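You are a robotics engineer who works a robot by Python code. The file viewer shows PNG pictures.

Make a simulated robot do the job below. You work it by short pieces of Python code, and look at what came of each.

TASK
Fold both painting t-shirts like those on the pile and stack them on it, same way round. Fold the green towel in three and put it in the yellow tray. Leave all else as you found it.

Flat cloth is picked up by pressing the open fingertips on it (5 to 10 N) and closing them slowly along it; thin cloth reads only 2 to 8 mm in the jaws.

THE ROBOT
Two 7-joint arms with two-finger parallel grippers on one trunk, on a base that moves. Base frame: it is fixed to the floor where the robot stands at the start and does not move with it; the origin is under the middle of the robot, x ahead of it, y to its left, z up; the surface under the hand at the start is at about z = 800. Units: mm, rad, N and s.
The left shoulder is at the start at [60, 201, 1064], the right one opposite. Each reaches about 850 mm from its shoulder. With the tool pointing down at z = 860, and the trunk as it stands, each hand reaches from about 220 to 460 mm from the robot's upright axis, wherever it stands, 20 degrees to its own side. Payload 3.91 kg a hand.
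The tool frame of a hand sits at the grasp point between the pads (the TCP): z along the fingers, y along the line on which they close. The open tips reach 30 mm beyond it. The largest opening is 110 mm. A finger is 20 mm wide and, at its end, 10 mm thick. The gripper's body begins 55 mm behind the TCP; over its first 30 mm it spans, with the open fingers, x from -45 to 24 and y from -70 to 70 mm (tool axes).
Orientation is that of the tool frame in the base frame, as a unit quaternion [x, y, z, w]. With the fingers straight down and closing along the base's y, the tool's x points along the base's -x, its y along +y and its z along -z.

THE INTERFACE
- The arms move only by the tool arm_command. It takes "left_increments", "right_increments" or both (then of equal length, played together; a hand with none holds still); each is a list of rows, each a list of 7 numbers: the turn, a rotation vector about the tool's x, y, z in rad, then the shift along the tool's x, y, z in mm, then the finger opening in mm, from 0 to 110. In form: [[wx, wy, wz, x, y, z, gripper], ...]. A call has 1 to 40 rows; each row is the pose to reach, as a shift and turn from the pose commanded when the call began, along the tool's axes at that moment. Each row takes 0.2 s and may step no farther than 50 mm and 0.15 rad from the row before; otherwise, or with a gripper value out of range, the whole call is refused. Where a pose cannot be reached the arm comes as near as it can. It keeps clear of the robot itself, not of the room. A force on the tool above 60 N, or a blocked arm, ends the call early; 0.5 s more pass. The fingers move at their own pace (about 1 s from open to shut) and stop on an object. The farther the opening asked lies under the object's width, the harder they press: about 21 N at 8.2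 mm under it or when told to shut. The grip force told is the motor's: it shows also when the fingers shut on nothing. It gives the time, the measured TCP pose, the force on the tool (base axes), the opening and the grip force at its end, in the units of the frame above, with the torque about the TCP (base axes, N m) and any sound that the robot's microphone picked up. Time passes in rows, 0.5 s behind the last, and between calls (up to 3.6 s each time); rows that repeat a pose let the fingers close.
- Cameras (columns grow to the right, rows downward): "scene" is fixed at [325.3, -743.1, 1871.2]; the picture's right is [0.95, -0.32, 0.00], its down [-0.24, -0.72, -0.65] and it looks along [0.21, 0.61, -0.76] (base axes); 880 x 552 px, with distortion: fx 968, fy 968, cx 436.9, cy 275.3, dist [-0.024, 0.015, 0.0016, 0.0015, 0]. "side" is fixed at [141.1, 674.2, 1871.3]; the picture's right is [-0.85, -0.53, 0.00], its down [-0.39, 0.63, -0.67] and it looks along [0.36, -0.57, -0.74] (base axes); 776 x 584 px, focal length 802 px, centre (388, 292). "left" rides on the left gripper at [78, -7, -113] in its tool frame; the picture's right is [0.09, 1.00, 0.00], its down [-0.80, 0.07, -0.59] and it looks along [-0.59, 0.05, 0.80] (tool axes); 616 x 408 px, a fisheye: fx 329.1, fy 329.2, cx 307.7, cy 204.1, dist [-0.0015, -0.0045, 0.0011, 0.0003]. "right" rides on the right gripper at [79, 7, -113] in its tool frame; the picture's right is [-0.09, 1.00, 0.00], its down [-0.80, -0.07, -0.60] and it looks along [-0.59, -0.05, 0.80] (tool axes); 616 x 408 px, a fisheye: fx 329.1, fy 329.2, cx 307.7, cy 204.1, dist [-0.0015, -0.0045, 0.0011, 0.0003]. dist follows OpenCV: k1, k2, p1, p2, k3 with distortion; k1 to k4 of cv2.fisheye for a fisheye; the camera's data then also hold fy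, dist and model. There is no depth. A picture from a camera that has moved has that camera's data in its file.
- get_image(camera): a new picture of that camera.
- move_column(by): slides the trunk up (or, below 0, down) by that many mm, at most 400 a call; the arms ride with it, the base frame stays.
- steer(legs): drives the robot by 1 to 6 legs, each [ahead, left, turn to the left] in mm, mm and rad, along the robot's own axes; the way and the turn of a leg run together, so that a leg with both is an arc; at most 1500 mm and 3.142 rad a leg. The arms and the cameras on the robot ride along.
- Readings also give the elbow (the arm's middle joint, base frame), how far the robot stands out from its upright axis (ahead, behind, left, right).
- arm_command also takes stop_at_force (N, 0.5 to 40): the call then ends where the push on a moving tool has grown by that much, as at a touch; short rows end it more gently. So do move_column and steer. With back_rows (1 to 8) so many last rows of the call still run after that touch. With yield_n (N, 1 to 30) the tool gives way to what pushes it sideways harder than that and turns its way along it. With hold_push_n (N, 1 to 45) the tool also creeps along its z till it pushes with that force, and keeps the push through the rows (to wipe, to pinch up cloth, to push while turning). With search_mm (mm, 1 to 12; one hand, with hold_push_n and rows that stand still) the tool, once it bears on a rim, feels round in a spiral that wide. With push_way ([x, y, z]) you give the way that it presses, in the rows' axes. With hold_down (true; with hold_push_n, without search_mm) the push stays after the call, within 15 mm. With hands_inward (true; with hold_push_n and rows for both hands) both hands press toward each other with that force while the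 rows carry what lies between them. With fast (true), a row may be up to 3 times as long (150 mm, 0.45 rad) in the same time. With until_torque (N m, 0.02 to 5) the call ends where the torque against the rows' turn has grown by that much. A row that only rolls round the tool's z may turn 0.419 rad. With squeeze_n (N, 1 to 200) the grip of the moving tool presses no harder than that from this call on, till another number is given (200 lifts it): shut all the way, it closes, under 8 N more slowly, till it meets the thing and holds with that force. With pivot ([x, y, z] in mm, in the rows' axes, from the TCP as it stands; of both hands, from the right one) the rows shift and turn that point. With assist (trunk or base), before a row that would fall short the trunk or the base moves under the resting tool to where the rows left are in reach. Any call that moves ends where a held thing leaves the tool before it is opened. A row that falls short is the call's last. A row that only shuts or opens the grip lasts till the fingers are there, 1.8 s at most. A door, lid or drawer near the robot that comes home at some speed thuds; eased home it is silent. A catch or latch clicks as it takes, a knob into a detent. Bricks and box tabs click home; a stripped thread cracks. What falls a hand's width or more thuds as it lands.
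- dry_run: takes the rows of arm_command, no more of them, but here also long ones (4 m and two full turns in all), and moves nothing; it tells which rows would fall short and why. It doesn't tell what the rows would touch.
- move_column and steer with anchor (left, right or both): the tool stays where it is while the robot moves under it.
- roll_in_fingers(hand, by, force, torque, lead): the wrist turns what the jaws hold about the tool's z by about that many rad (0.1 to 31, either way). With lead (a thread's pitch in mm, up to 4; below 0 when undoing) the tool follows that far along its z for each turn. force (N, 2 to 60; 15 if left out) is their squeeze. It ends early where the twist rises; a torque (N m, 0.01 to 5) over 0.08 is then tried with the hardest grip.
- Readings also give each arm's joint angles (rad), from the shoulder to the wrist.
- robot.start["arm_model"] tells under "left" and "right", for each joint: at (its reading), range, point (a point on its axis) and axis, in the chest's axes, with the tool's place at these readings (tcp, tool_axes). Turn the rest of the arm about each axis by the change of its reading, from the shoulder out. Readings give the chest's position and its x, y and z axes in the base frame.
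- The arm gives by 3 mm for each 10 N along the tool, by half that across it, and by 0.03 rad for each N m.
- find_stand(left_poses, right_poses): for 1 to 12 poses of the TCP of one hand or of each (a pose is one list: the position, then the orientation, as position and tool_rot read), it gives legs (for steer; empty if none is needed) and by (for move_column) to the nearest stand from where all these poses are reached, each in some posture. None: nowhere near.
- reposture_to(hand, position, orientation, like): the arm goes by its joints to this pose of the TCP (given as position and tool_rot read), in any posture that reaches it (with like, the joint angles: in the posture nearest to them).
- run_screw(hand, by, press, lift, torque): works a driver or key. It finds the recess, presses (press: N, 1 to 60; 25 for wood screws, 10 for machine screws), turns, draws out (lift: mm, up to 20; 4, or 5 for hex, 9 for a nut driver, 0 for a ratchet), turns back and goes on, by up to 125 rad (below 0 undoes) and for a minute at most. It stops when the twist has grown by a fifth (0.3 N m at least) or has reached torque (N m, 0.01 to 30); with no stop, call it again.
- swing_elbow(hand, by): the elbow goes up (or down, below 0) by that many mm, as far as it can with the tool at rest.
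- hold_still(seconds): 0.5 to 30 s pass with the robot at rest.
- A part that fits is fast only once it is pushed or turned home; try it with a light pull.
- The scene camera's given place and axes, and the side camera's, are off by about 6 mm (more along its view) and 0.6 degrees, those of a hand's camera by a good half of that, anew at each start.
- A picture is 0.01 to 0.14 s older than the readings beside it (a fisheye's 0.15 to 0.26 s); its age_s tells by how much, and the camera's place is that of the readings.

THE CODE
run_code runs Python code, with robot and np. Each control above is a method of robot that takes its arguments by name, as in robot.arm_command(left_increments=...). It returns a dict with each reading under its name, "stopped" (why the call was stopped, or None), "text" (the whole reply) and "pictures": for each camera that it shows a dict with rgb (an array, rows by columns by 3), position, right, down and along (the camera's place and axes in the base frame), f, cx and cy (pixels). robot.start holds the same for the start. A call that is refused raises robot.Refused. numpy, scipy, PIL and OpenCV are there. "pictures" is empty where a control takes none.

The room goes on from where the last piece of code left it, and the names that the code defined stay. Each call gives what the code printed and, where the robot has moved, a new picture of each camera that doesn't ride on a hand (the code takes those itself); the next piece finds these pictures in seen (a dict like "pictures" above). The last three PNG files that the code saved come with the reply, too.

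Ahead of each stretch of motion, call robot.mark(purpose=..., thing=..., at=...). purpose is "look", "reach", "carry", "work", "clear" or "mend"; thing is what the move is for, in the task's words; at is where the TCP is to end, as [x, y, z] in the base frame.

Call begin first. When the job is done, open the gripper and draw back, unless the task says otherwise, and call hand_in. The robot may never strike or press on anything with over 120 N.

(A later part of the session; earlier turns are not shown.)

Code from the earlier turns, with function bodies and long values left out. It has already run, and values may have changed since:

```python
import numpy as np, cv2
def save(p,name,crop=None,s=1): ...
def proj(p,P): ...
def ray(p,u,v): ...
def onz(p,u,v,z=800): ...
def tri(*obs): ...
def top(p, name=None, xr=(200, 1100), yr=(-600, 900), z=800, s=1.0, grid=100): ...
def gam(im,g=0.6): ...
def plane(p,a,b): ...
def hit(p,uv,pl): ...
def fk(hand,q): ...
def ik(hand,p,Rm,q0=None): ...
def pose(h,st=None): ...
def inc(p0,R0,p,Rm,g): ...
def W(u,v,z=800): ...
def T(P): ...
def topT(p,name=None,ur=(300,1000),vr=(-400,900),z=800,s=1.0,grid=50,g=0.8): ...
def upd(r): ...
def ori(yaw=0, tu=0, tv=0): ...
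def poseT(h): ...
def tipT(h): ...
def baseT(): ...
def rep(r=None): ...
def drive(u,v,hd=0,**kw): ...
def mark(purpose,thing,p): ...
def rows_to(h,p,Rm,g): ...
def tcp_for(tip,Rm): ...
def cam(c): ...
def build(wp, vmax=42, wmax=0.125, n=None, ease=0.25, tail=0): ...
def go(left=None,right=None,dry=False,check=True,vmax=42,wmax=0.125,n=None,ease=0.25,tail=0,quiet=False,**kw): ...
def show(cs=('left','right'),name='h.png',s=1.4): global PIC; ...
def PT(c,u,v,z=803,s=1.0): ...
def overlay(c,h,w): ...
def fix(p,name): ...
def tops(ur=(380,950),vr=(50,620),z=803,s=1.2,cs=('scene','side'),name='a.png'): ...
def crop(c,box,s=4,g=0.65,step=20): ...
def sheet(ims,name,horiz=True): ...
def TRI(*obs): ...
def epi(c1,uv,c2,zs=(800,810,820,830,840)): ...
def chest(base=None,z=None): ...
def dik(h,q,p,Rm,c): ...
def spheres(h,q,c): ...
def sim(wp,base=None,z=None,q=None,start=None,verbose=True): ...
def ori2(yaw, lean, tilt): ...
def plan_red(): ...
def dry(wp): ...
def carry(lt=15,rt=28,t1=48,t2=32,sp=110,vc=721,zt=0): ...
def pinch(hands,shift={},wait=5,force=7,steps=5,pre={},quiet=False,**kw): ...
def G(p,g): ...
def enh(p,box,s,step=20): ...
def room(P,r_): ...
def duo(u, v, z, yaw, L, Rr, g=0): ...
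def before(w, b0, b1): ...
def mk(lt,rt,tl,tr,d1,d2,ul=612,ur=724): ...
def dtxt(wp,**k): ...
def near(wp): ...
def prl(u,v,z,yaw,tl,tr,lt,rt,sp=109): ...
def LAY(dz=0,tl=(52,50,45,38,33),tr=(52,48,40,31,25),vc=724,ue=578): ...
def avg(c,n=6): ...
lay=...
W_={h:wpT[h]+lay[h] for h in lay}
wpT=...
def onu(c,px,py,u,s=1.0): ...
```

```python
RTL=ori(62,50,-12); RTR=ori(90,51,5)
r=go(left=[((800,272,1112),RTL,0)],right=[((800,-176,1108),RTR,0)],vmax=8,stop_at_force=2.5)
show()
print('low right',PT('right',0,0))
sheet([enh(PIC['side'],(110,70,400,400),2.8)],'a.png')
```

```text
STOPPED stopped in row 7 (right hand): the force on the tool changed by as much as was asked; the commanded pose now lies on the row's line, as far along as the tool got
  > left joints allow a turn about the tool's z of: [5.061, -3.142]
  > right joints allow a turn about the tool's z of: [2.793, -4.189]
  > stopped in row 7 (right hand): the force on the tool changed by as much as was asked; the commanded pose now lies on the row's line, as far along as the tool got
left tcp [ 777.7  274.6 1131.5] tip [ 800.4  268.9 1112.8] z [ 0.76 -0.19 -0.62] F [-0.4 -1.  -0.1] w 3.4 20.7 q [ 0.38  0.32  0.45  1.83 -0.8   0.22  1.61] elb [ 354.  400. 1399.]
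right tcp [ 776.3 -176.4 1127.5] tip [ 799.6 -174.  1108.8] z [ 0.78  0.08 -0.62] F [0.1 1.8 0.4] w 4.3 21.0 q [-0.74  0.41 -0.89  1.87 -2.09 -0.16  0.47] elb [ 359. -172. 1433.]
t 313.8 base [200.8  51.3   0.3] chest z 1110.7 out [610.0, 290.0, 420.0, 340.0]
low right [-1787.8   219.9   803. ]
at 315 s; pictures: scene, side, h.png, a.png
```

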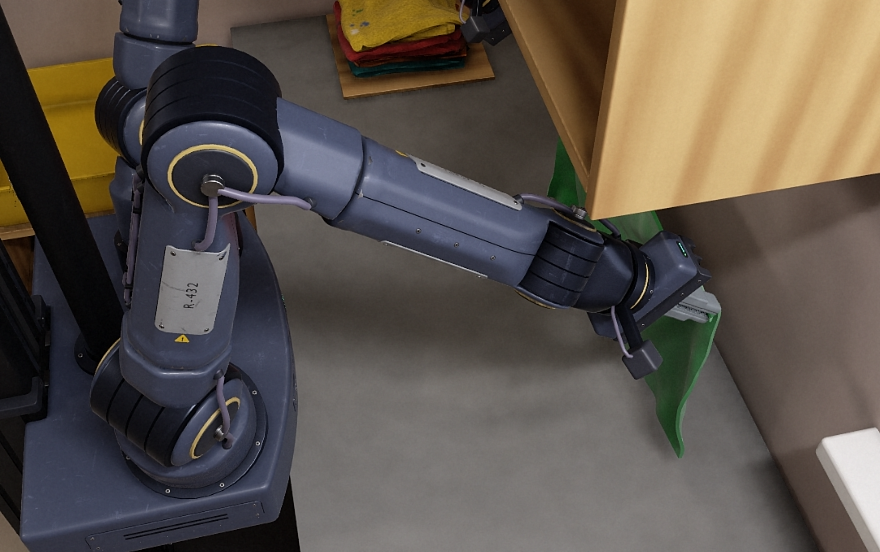

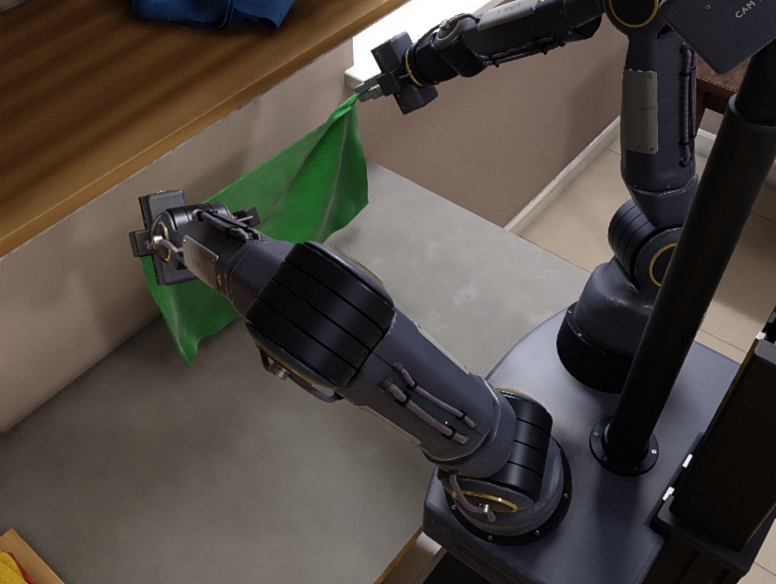

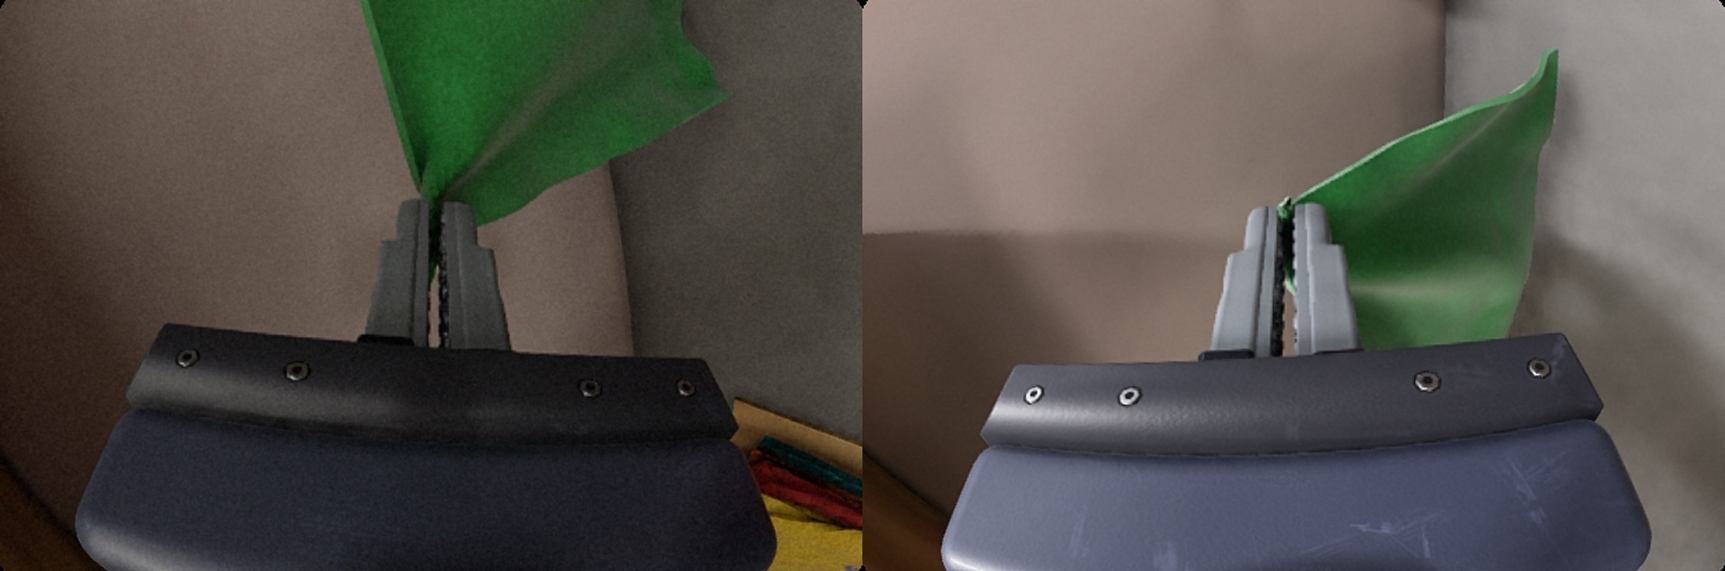

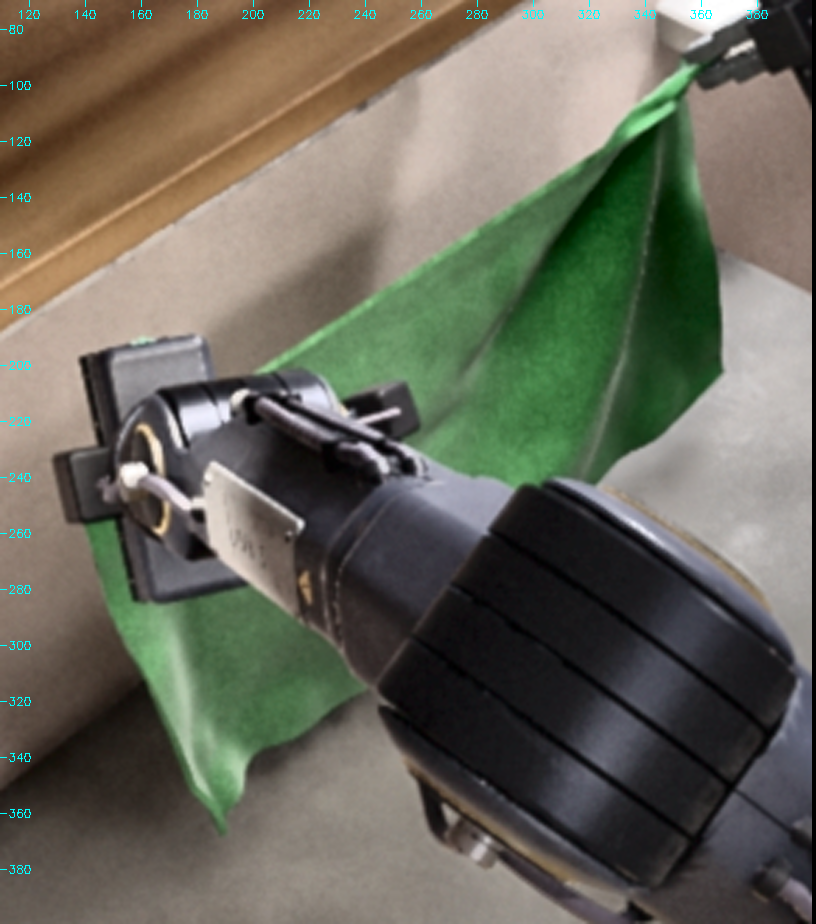

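```python
P=[(792,1078,48),(752,1040,41),(680,972,30),(600,898,17),(535,838,8),(510,819,6)]
wpD={'left':[((u,266,z),ori(62+4*i,t,-12),0) for i,(u,z,t) in enumerate(P)],'right':[((u,-171,z),ori(90,t,6+i),0) for i,(u,z,t) in enumerate(P)]}
_=sim(wpD); t=dtxt(wpD,vmax=28); print(t)
if 'every row' in t:
    mark('work','green towel',(510,48,819))
    r=go(**wpD,vmax=28)
    show(); tops(ur=(400,900),vr=(-300,400),z=804,s=1.15)
```

```text
0 arm-arm 253 | l err 0 cup/wallL/wallB/tab [ 52 380 169 236] q [ 0.3  0.3  0.3  1.9 -0.9  0.1  1.7] | r err 0 cup/wallL/wallB/tab [ 51 929 171 236] q [-0.6  0.4 -0.8  1.9 -2.  -0.2  0.4]
1 arm-arm 253 | l err 0 cup/wallL/wallB/tab [ 71 383 178 236] q [ 0.3  0.3  0.3  2.  -0.8  0.2  1.7] | r err 0 cup/wallL/wallB/tab [ 61 929 177 236] q [-0.7  0.4 -0.9  2.  -2.1 -0.2  0.5]
2 arm-arm 253 | l err 0 cup/wallL/wallB/tab [ 92 378 207 207] q [ 0.4  0.3  0.3  2.1 -0.8  0.2  1.8] | r err 0 cup/wallL/wallB/tab [ 82 929 207 211] q [-0.6  0.5 -0.9  2.1 -2.1 -0.2  0.4]
3 arm-arm 253 | l err 0 cup/wallL/wallB/tab [128 374 257 150] q [ 0.4  0.4  0.2  2.3 -0.8  0.2  1.8] | r err 0 cup/wallL/wallB/tab [112 929 258 155] q [-0.4  0.5 -0.8  2.3 -2.  -0.3  0.3]
4 arm-arm 253 | l err 0 cup/wallL/wallB/tab [ 98 375 309 100] q [ 0.2  0.6 -0.1  2.3 -0.9  0.1  1.9] | r err 0 cup/wallL/wallB/tab [ 78 929 310 105] q [-0.1  0.6 -0.5  2.3 -1.8 -0.1  0. ]
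5 arm-arm 253 | l err 0 cup/wallL/wallB/tab [ 76 390 352  83] q [ 0.1  0.7 -0.2  2.4 -0.9 -0.   2. ] | r err 0 cup/wallL/wallB/tab [ 76 929 353  88] q [ 0.3  0.6 -0.   2.4 -1.8  0.1 -0.2]
every row is in reach
  > left joints allow a turn about the tool's z of: [5.76, -3.316]
  > right joints allow a turn about the tool's z of: [3.316, -3.84]
left tcp [508.1 273.  848.1] tip [511.3 266.9 818.9] z [ 0.11 -0.2  -0.97] F [ 0.7 -1.   0.6] w 3.4 20.9 q [ 0.15  0.65 -0.21  2.38 -0.88 -0.03  1.98] elb [ 458.  374. 1354.]
right tcp [ 506.3 -177.4  848.2] tip [ 509.6 -171.7  818.9] z [ 0.11  0.19 -0.98] F [0.  0.5 0.3] w 4.3 20.9 q [ 0.36  0.63  0.01  2.39 -1.84  0.12 -0.11] elb [ 444. -310. 1344.]
t 320.0 base [200.7  51.3   0.3] chest z 1110.5 out [360.0, 290.0, 390.0, 430.0]
at 320 s; pictures: scene, side, h.png, a.png
```

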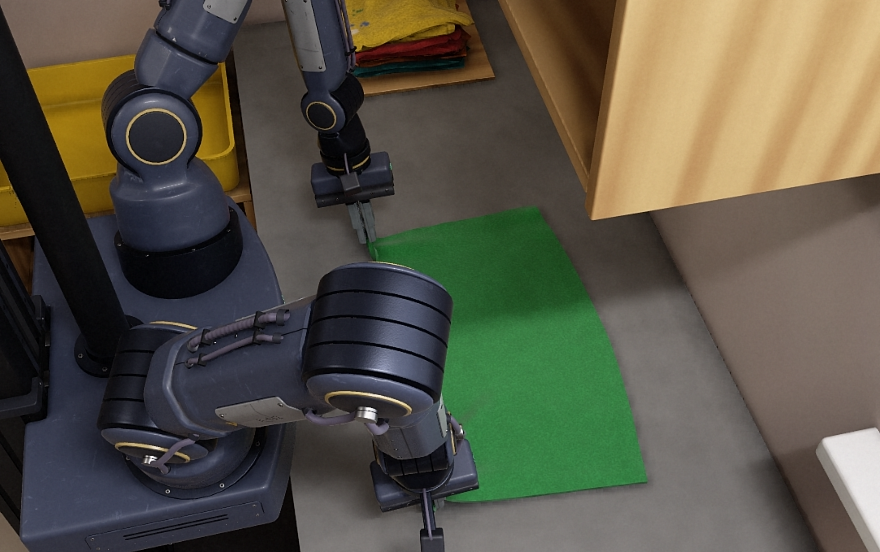

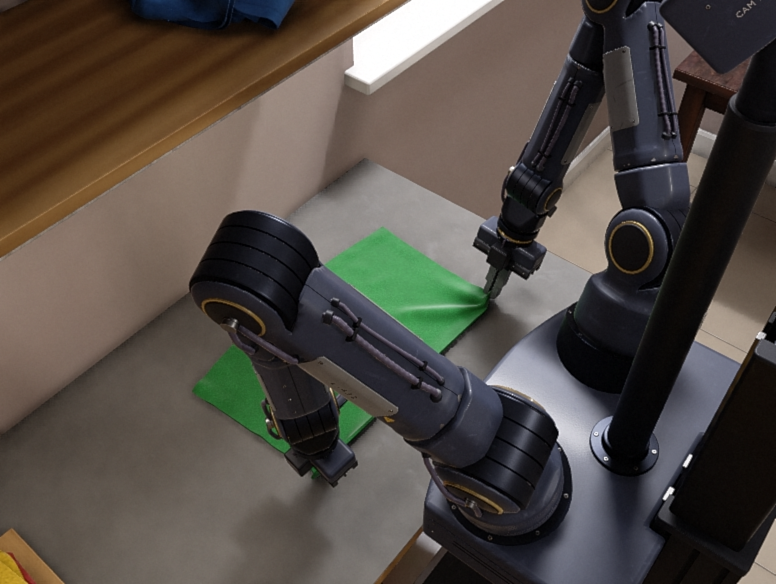

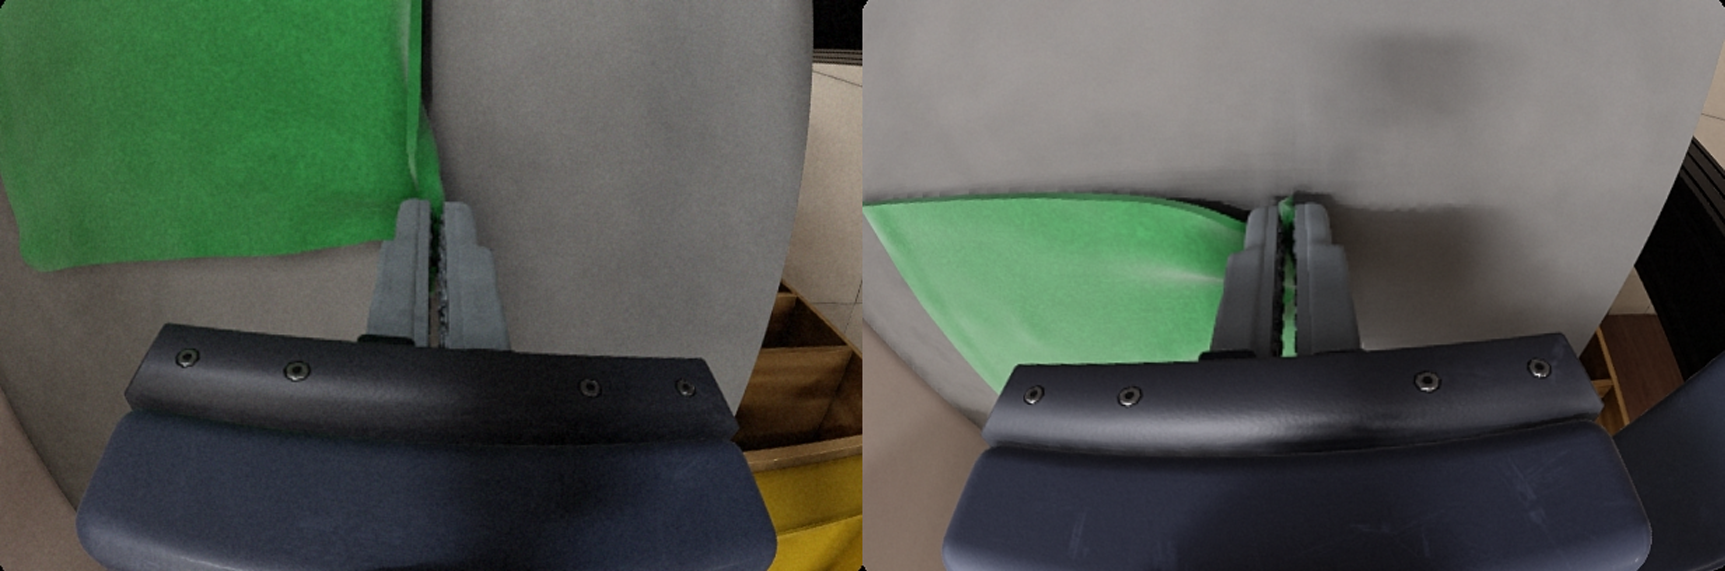

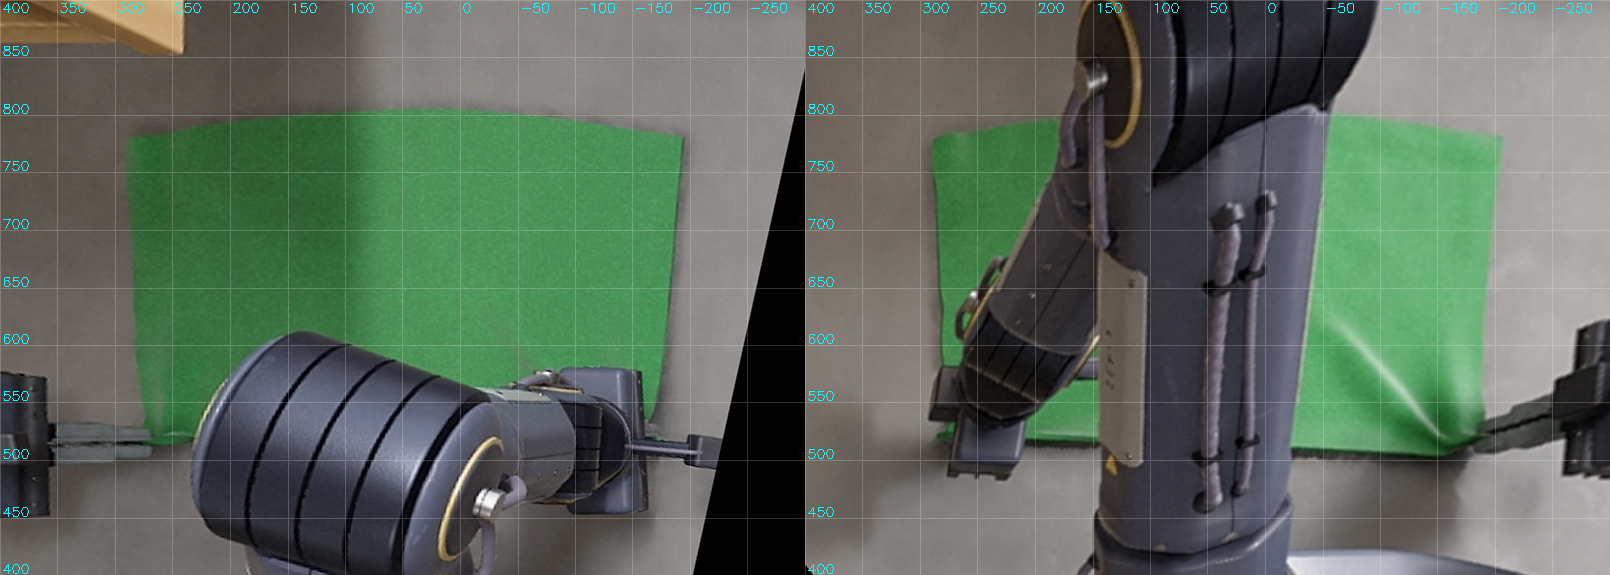

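```python
RLt=wpD['left'][-1][1]; RRt=wpD['right'][-1][1]
rel={'left':[((507,267,818),RLt,14),((498,268,824),RLt,20),((494,270,846),RLt,26)],
     'right':[((506,-172,818),RRt,14),((498,-174,824),RRt,20),((494,-176,846),RRt,26)]}
nxt={'left':[((560,280,880),ori(60,5,-9),36),((700,282,875),ori(20,2,-5),44),((752,278,850),ori(0,0,-3),44)],
     'right':[((515,-90,882),ori(65,3,9),36),((528,170,878),ori(22,2,2),44),((530,272,850),ori(0,2,-3),44)]}
wp={h:rel[h]+nxt[h] for h in rel}
_=sim(wp); t=dtxt(wp); print(t)
if 'every row' in t:
    mark('clear','green towel',(494,47,846))
    r=go(**rel,vmax=12,n=6,quiet=True)
    mark('reach','green towel',(641,275,850))
    r=go(**nxt)
    show(); tops(ur=(400,900),vr=(-300,400),z=804,s=1.15)
    sheet([topT(PIC['left'],None,(460,840),(130,360),804,2),topT(PIC['right'],None,(460,840),(130,360),804,2)],'b.png')
```

```text
0 arm-arm 253 | l err 0 cup/wallL/wallB/tab [ 75 405 369  82] q [ 0.1  0.7 -0.2  2.4 -0.9 -0.1  2. ] | r err 0 cup/wallL/wallB/tab [ 93 929 371  87] q [ 0.4  0.6  0.   2.4 -1.9  0.1 -0.1]
1 arm-arm 253 | l err 0 cup/wallL/wallB/tab [ 76 407 375  83] q [ 0.1  0.6 -0.2  2.4 -0.9 -0.1  2. ] | r err 0 cup/wallL/wallB/tab [ 97 929 377  87] q [ 0.4  0.6  0.   2.4 -1.9  0.1 -0.1]
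2 arm-arm 253 | l err 0 cup/wallL/wallB/tab [ 86 387 383  91] q [ 0.2  0.5 -0.1  2.4 -0.9  0.1  2. ] | r err 0 cup/wallL/wallB/tab [ 96 929 384  95] q [-0.1  0.6 -0.5  2.4 -1.9 -0.1 -0.1]
3 arm-arm 253 | l err 0 cup/wallL/wallB/tab [123 356 322 114] q [ 0.5  0.5  0.3  2.2 -0.8  0.4  1.5] | r err 0 cup/wallL/wallB/tab [ 97 845 362 120] q [-0.9  0.8 -0.9  2.4 -2.1 -0.4  1.1]
4 arm-arm 58 | l err 0 cup/wallL/wallB/tab [ 81 344 192 145] q [ 0.4  0.8  0.5  1.7 -0.9  0.9  0.9] | r err 0 cup/wallL/wallB/tab [145 611 361 151] q [-1.6  1.4 -1.   1.8 -2.1 -0.9  2.8]
5 arm-arm -72 | l err 0 cup/wallL/wallB/tab [ 78 346 133 122] q [ 0.4  1.   0.5  1.4 -0.9  1.   0.5] | r err 98 cup/wallL/wallB/tab [225 501 359 121] q [-1.7  2.  -1.5  1.4 -1.6 -1.5  3. ]
every row is in reach
rows 18 DRY: right hand would fall short: row 14, 15, 16, 17, 18 (row 14: the arm would meet the robot's body; short by 18.0 mm and 0.07 rad; the last pose is in reach with the trunk moved by -200.0 mm; with assist the robot looks for a place from which the rows are in reach)
at 322 s; pictures: scene, side, h.png, a.png, b.png
```

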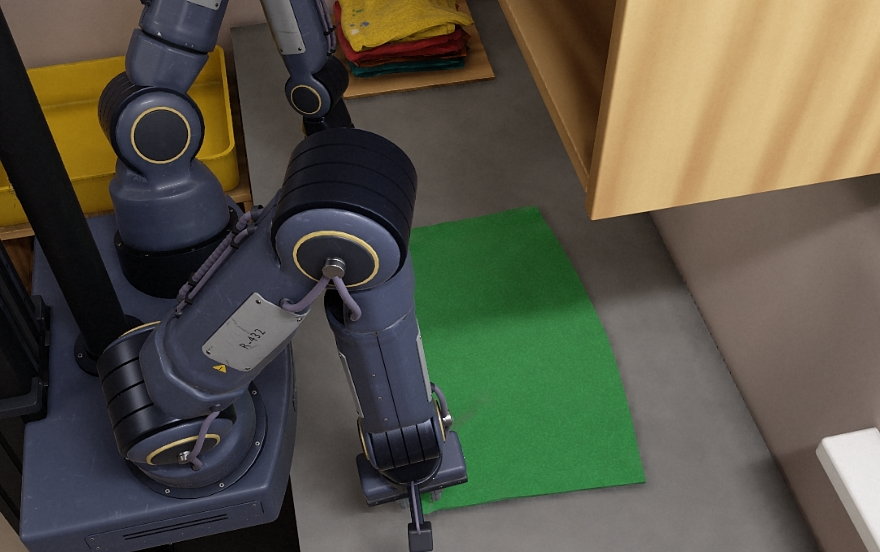

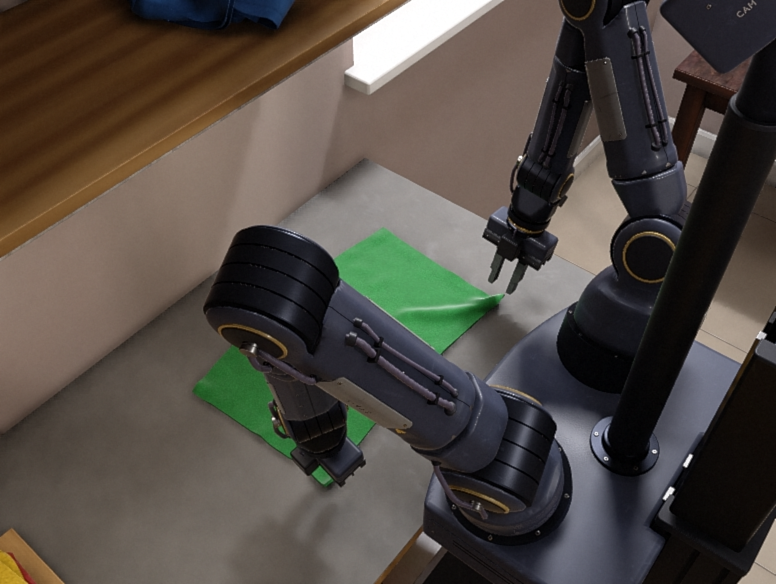

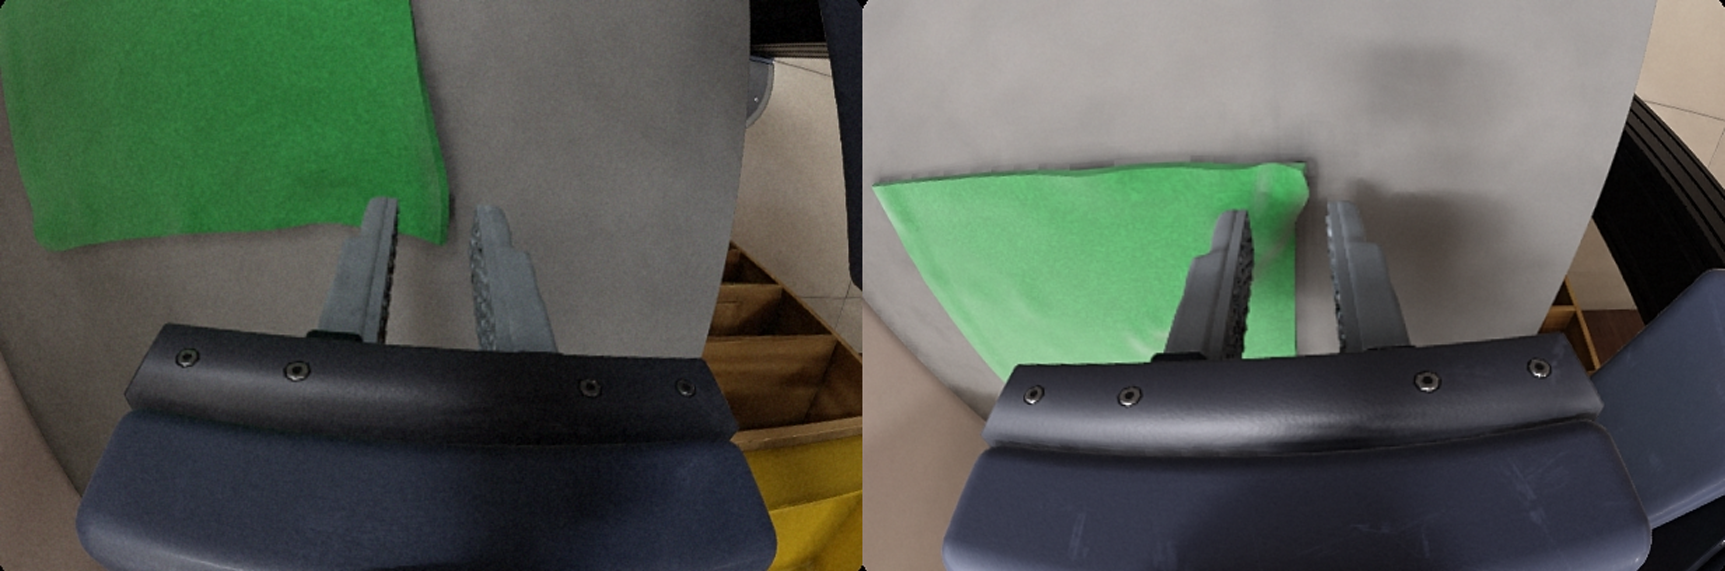

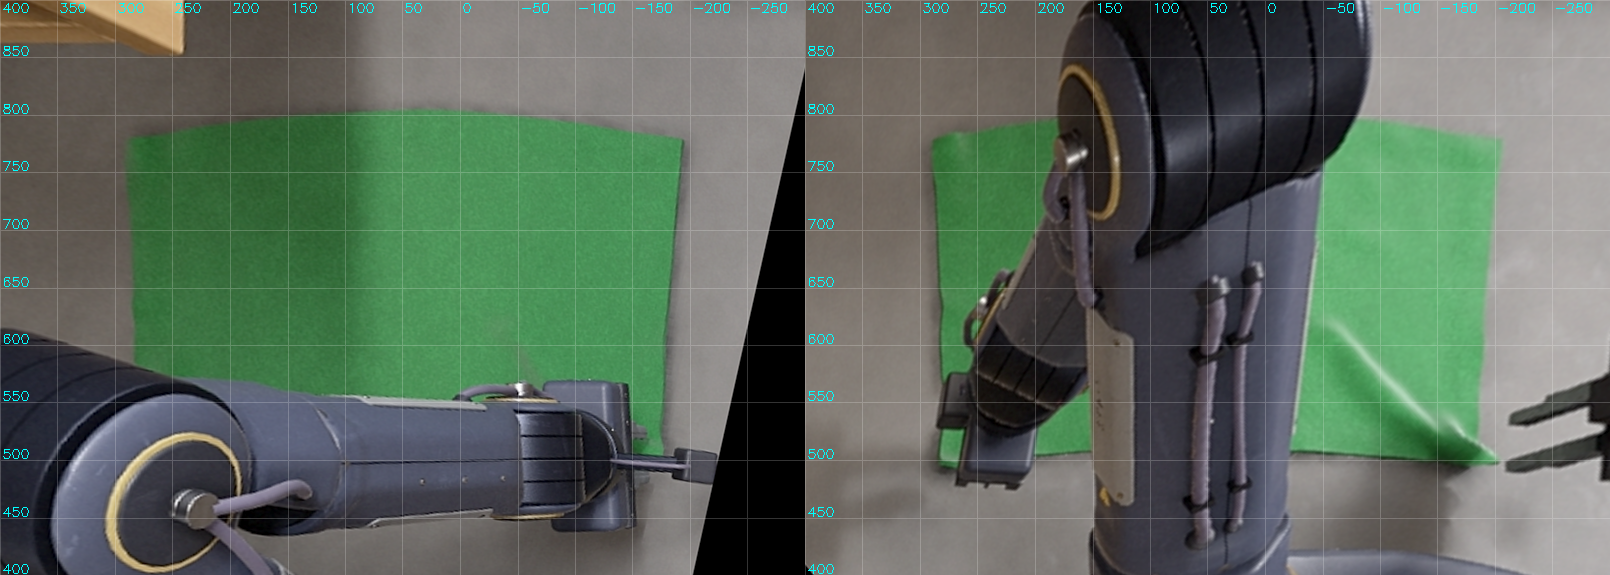

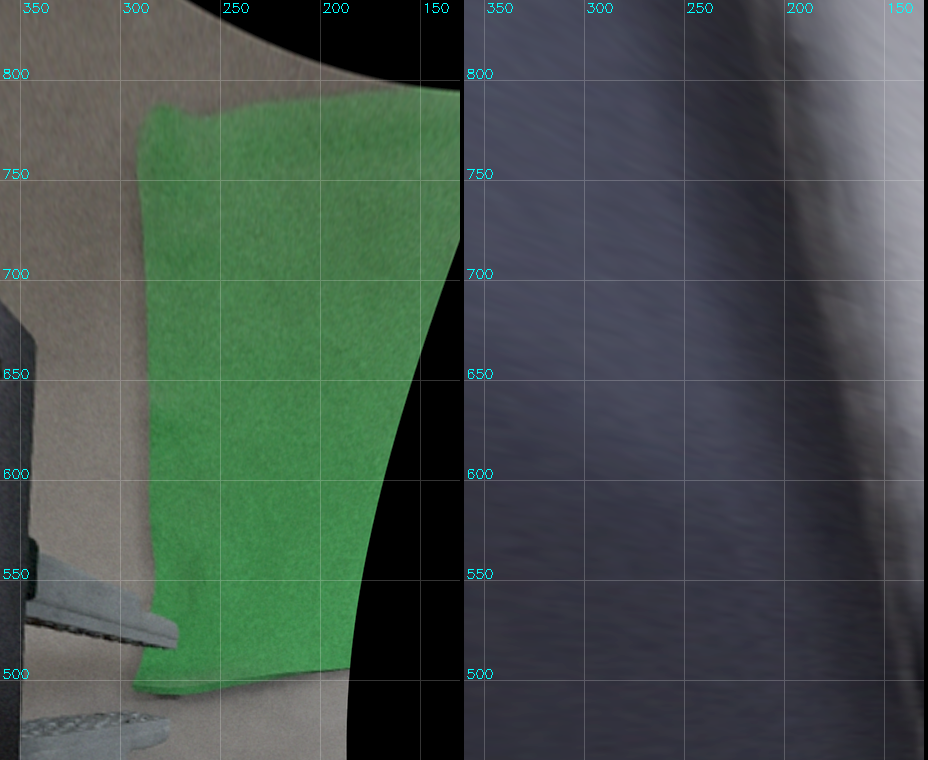

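```python
RF=lambda tu,tv: ori(180,tu,tv)
nxt={'left':[((570,282,880),ori(60,5,-9),36),((710,282,872),ori(20,0,-5),44),((754,278,850),ori(0,-2,-3),44)],
     'right':[((512,-95,880),ori(115,3,9),36),((524,160,875),ori(160,4,4),44),((526,272,850),RF(4,-2),44)]}
f1={'left':[((754,262,803),ori(0,-2,-3),0),((758,215,900),ori(0,0,5),0),((762,130,935),ori(0,0,14),0),((766,40,900),ori(0,0,22),0),((768,0,822),ori(0,0,28),0)],
    'right':[((526,256,803),RF(4,-2),0),((528,212,900),RF(4,5),0),((530,130,935),RF(4,14),0),((532,40,900),RF(4,22),0),((534,0,822),RF(4,28),0)]}
n2={'left':[((760,-30,850),ori(0,0,20),30),((680,-20,885),ori(0,3,5),40),((570,-90,880),ori(0,4,0),44),((526,-172,850),ori(0,4,2),44),((526,-156,803),ori(0,4,2),44)],
    'right':[((530,-30,850),RF(4,20),30),((570,-200,885),RF(2,10),40),((700,-220,880),RF(0,5),44),((754,-182,850),RF(-2,3),44),((754,-166,803),RF(-2,3),44)]}
f2={'left':[((528,-120,900),ori(0,4,-5),0),((530,-30,940),ori(0,4,-14),0),((532,60,905),ori(0,4,-22),0),((534,105,830),ori(0,4,-28),0)],
    'right':[((758,-125,900),RF(0,-5),0),((762,-30,940),RF(0,-14),0),((766,60,905),RF(0,-22),0),((768,105,830),RF(0,-28),0)]}
W_={h:nxt[h]+f1[h]+n2[h]+f2[h] for h in nxt}
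_=sim(W_); print(dtxt(nxt)); print(dry(W_))
```

```text
0 arm-arm 253 | l err 0 cup/wallL/wallB/tab [124 355 312 115] q [ 0.5  0.5  0.3  2.2 -0.8  0.5  1.5] | r err 0 cup/wallL/wallB/tab [ 95 884 372 120] q [-0.8  0.7 -0.8  2.4 -2.2 -0.3  0.3]
1 arm-arm 78 | l err 0 cup/wallL/wallB/tab [ 78 343 177 142] q [ 0.4  0.9  0.5  1.6 -0.8  0.9  0.8] | r err 0 cup/wallL/wallB/tab [130 625 335 144] q [-1.4  1.1 -0.7  1.9 -2.4 -0.6  0.6]
2 arm-arm 15 | l err 0 cup/wallL/wallB/tab [ 78 349 126 121] q [ 0.4  1.   0.5  1.4 -0.9  1.1  0.5] | r err 0 cup/wallL/wallB/tab [200 501 329 122] q [-1.4  1.4 -0.6  1.4 -2.6 -0.9  0.7]
3 arm-arm 15 | l err 0 cup/wallL/wallB/tab [ 87 361 126  74] q [ 0.4  1.1  0.5  1.3 -0.9  1.   0.5] | r err 0 cup/wallL/wallB/tab [233 503 329  75] q [-1.4  1.5 -0.6  1.4 -2.5 -0.7  0.6]
4 arm-arm 20 | l err 0 cup/wallL/wallB/tab [ 51 376 126  87] q [ 0.2  1.   0.5  1.4 -0.9  1.2  0.7] | r err 0 cup/wallL/wallB/tab [188 525 327  87] q [-1.4  1.1 -0.6  1.7 -2.5 -0.7  0.5]
5 arm-arm 33 | l err 0 cup/wallL/wallB/tab [ 40 428 123 173] q [-0.1  1.1  0.5  1.2 -1.   1.4  0.8] | r err 0 cup/wallL/wallB/tab [153 587 325 172] q [-1.2  0.8 -0.6  2.  -2.5 -0.5  0.2]
6 arm-arm 35 | l err 0 cup/wallL/wallB/tab [ 43 515 119 150] q [-0.4  1.4  0.4  0.9 -1.   1.5  0.9] | r err 0 cup/wallL/wallB/tab [106 688 322 149] q [-0.6  0.6 -0.2  2.3 -2.4 -0.2 -0.4]
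7 arm-arm 36 | l err 0 cup/wallL/wallB/tab [ 94 527 117  63] q [-0.5  1.7  0.3  0.5 -1.   1.6  0.8] | r err 0 cup/wallL/wallB/tab [ 41 788 320  63] q [ 0.2  0.9  0.3  2.3 -2.5  0.1 -0.7]
8 arm-arm 33 | l err 0 cup/wallL/wallB/tab [142 527 118  68] q [-0.5  1.6  0.4  0.6 -1.   1.5  0.9] | r err 0 cup/wallL/wallB/tab [ 44 835 321  68] q [-0.1  0.7 -0.1  2.3 -2.4 -0.1 -0.7]
9 arm-arm 20 | l err 0 cup/wallL/wallB/tab [ 47 527 136 110] q [-0.3  1.2  0.5  1.4 -1.   1.1  1.2] | r err 0 cup/wallL/wallB/tab [ 69 866 279 108] q [-0.3  0.6 -0.7  2.1 -2.7 -0.5 -0.7]
10 arm-arm 8 | l err 0 cup/wallL/wallB/tab [ 40 527 227 154] q [-0.5  1.2  0.5  1.6 -1.   1.   1.5] | r err 0 cup/wallL/wallB/tab [ 35 929 144 150] q [-0.3  0.9 -0.7  1.6 -2.8 -0.8 -0.5]
11 arm-arm 20 | l err 0 cup/wallL/wallB/tab [ 45 527 331 123] q [-0.7  1.4  0.5  1.4 -1.   1.   1.6] | r err 0 cup/wallL/wallB/tab [ 25 904  85 122] q [-0.3  1.1 -0.7  1.4 -2.7 -0.9 -0.3]
12 arm-arm 22 | l err 0 cup/wallL/wallB/tab [ 83 527 348  76] q [-0.7  1.4  0.5  1.4 -1.1  0.9  1.7] | r err 0 cup/wallL/wallB/tab [ 30 896  85  75] q [-0.3  1.2 -0.7  1.4 -2.7 -0.8 -0.3]
13 arm-arm 10 | l err 0 cup/wallL/wallB/tab [ 40 527 346  88] q [-0.5  1.1  0.6  1.7 -1.   0.9  1.7] | r err 0 cup/wallL/wallB/tab [ 33 836  85  88] q [-0.6  1.1 -0.8  1.4 -2.8 -0.9 -0.1]
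14 arm-arm -6 | l err 0 cup/wallL/wallB/tab [ 31 499 351 174] q [-0.2  0.8  0.7  2.  -1.   0.7  1.6] | r err 0 cup/wallL/wallB/tab [ 43 755  82 174] q [-0.8  1.2 -0.9  1.2 -2.8 -1.1  0.1]
15 arm-arm -5 | l err 0 cup/wallL/wallB/tab [ 42 413 363 156] q [ 0.1  0.7  0.6  2.3 -1.2  0.4  1.4] | r err 0 cup/wallL/wallB/tab [ 80 652  78 155] q [-0.9  1.5 -0.9  0.9 -2.8 -1.3  0.4]
16 arm-arm 5 | l err 0 cup/wallL/wallB/tab [ 49 381 361  72] q [ 0.3  0.9  0.4  2.3 -1.9  0.1  1.8] | r err 0 cup/wallL/wallB/tab [126 585  76  71] q [-0.8  1.7 -1.   0.5 -2.8 -1.5  0.5]
every row is in reach
every row is in reach
at 322 s; pictures: scene, side
```

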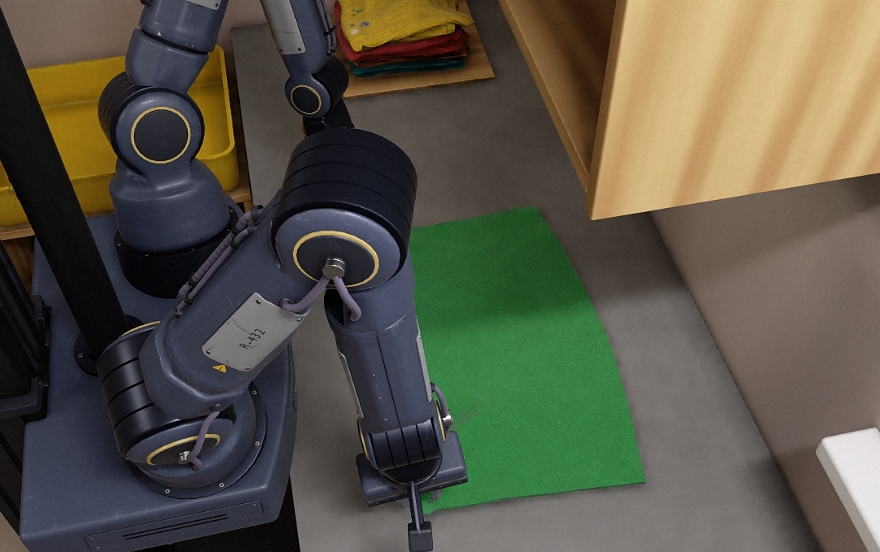

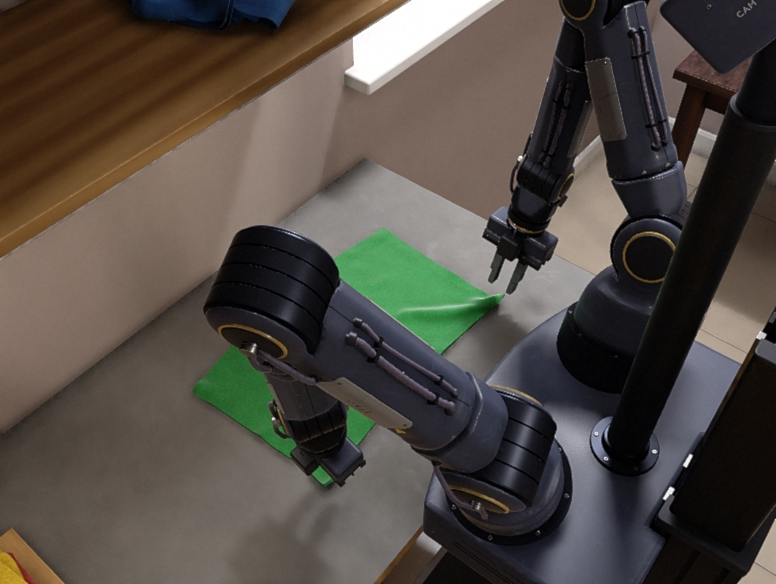

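```python
nxt={'left':[((570,282,880),ori(60,5,-9),36),((710,282,872),ori(20,-1,-5),44),((757,278,845),ori(0,-4,-3),44)],
     'right':[((512,-95,880),ori(115,3,9),36),((522,160,875),ori(160,6,4),44),((524,272,845),RF(7,-3),44)]}
mark('reach','green towel',(641,275,845))
r=go(**nxt)
show()
sheet([topT(PIC['left'],None,(460,840),(130,360),804,2),topT(PIC['right'],None,(460,840),(130,360),804,2)],'b.png')
```

```text
> left joints allow a turn about the tool's z of: [3.491, -1.047]
  > right joints allow a turn about the tool's z of: [0.349, -3.84]
left tcp [759.6 279.9 874.6] tip [757.5 278.1 844.7] z [-0.07 -0.06 -1.  ] F [-0.2  0.7 -0.2] w 45.0 0.1 q [ 0.39  1.05  0.54  1.3  -0.88  1.11  0.43] elb [ 528.  414. 1230.]
right tcp [520.4 273.1 875. ] tip [524.1 271.5 845.3] z [ 0.12 -0.05 -0.99] F [ 0.  -0.1  0.1] w 45.0 0.1 q [-1.51  1.46 -0.76  1.42 -2.45 -0.87  0.64] elb [ 277.  151. 1262.]
t 327.1 base [200.7  51.3   0.3] chest z 1110.8 out [630.0, 290.0, 440.0, 290.0]
at 327 s; pictures: scene, side, h.png, b.png
```

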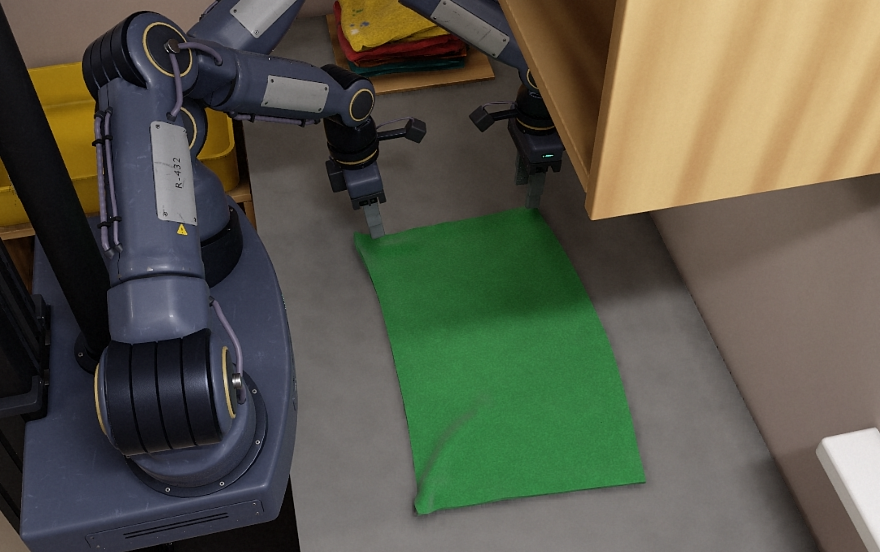

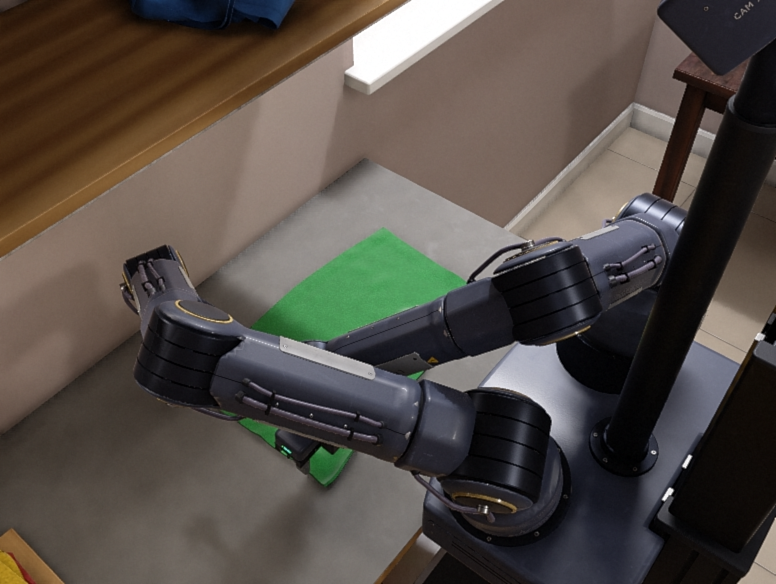

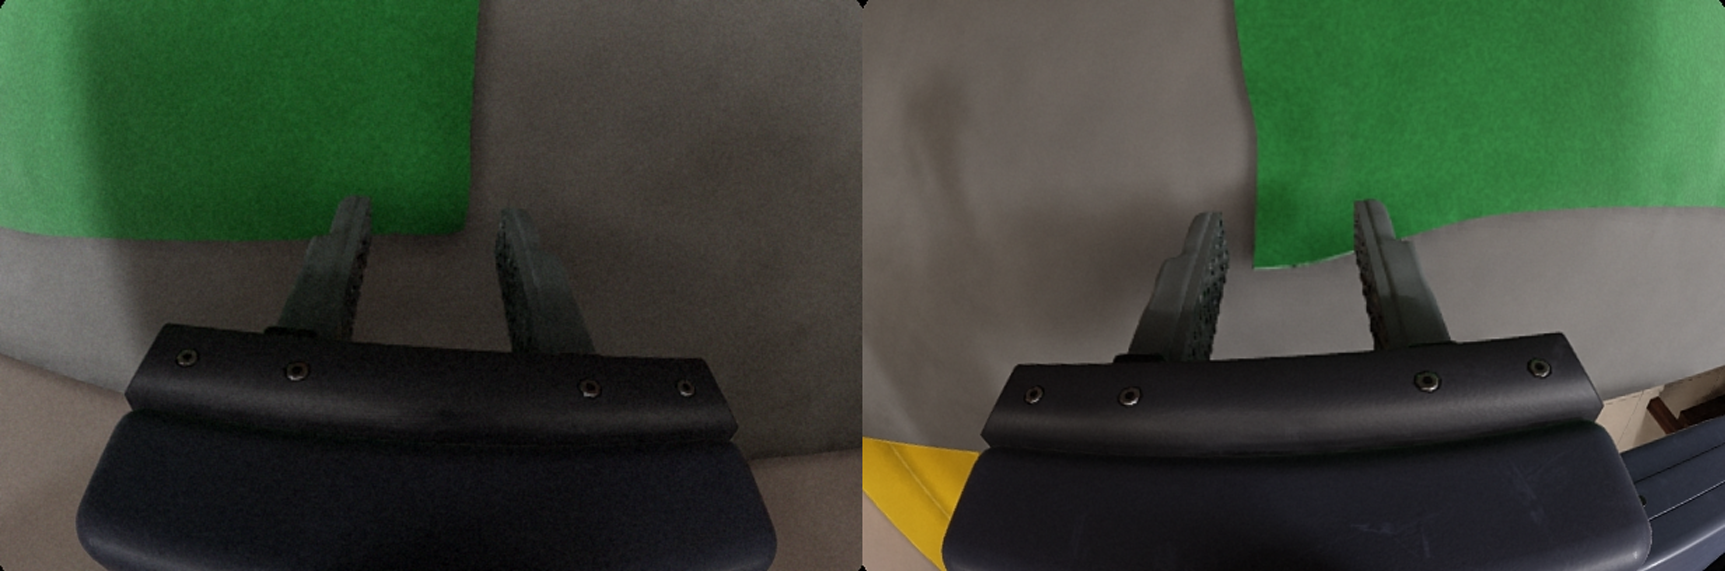

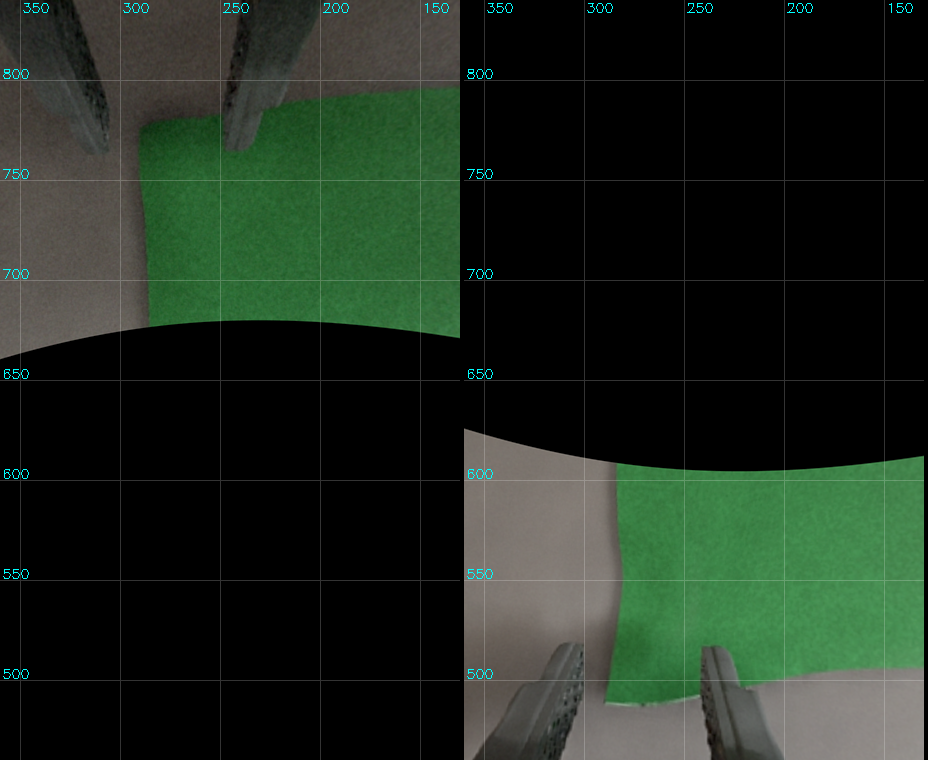

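```python
r=go(left=[((754,278,817),ori(0,-4,-3),44)],right=[((515,274,817),RF(7,-3),44)],quiet=True,vmax=20)
if r is not None:
    r=pinch(['left','right'],shift={'left':(0,-15,0),'right':(0,-15,0)},wait=5)
show()
```

```text
> left joints allow a turn about the tool's z of: [3.491, -1.047]
  > right joints allow a turn about the tool's z of: [0.175, -3.84]
left tcp [754.6 265.3 833. ] tip [752.4 264.  803.1] z [-0.07 -0.05 -1.  ] F [-1.4  4.   5.6] w 6.5 10.3 q [ 0.42  1.16  0.59  1.31 -1.01  1.08  0.52] elb [ 539.  417. 1195.]
right tcp [513.2 258.9 833.2] tip [516.9 257.2 803.5] z [ 0.12 -0.06 -0.99] F [-1.  -2.5  8.2] w 5.9 10.6 q [-1.5   1.51 -0.72  1.46 -2.4  -0.77  0.6 ] elb [ 282.  158. 1244.]
t 331.7 base [200.7  51.3   0.3] chest z 1110.0 out [630.0, 290.0, 450.0, 290.0]
at 332 s; pictures: scene, side, h.png
```

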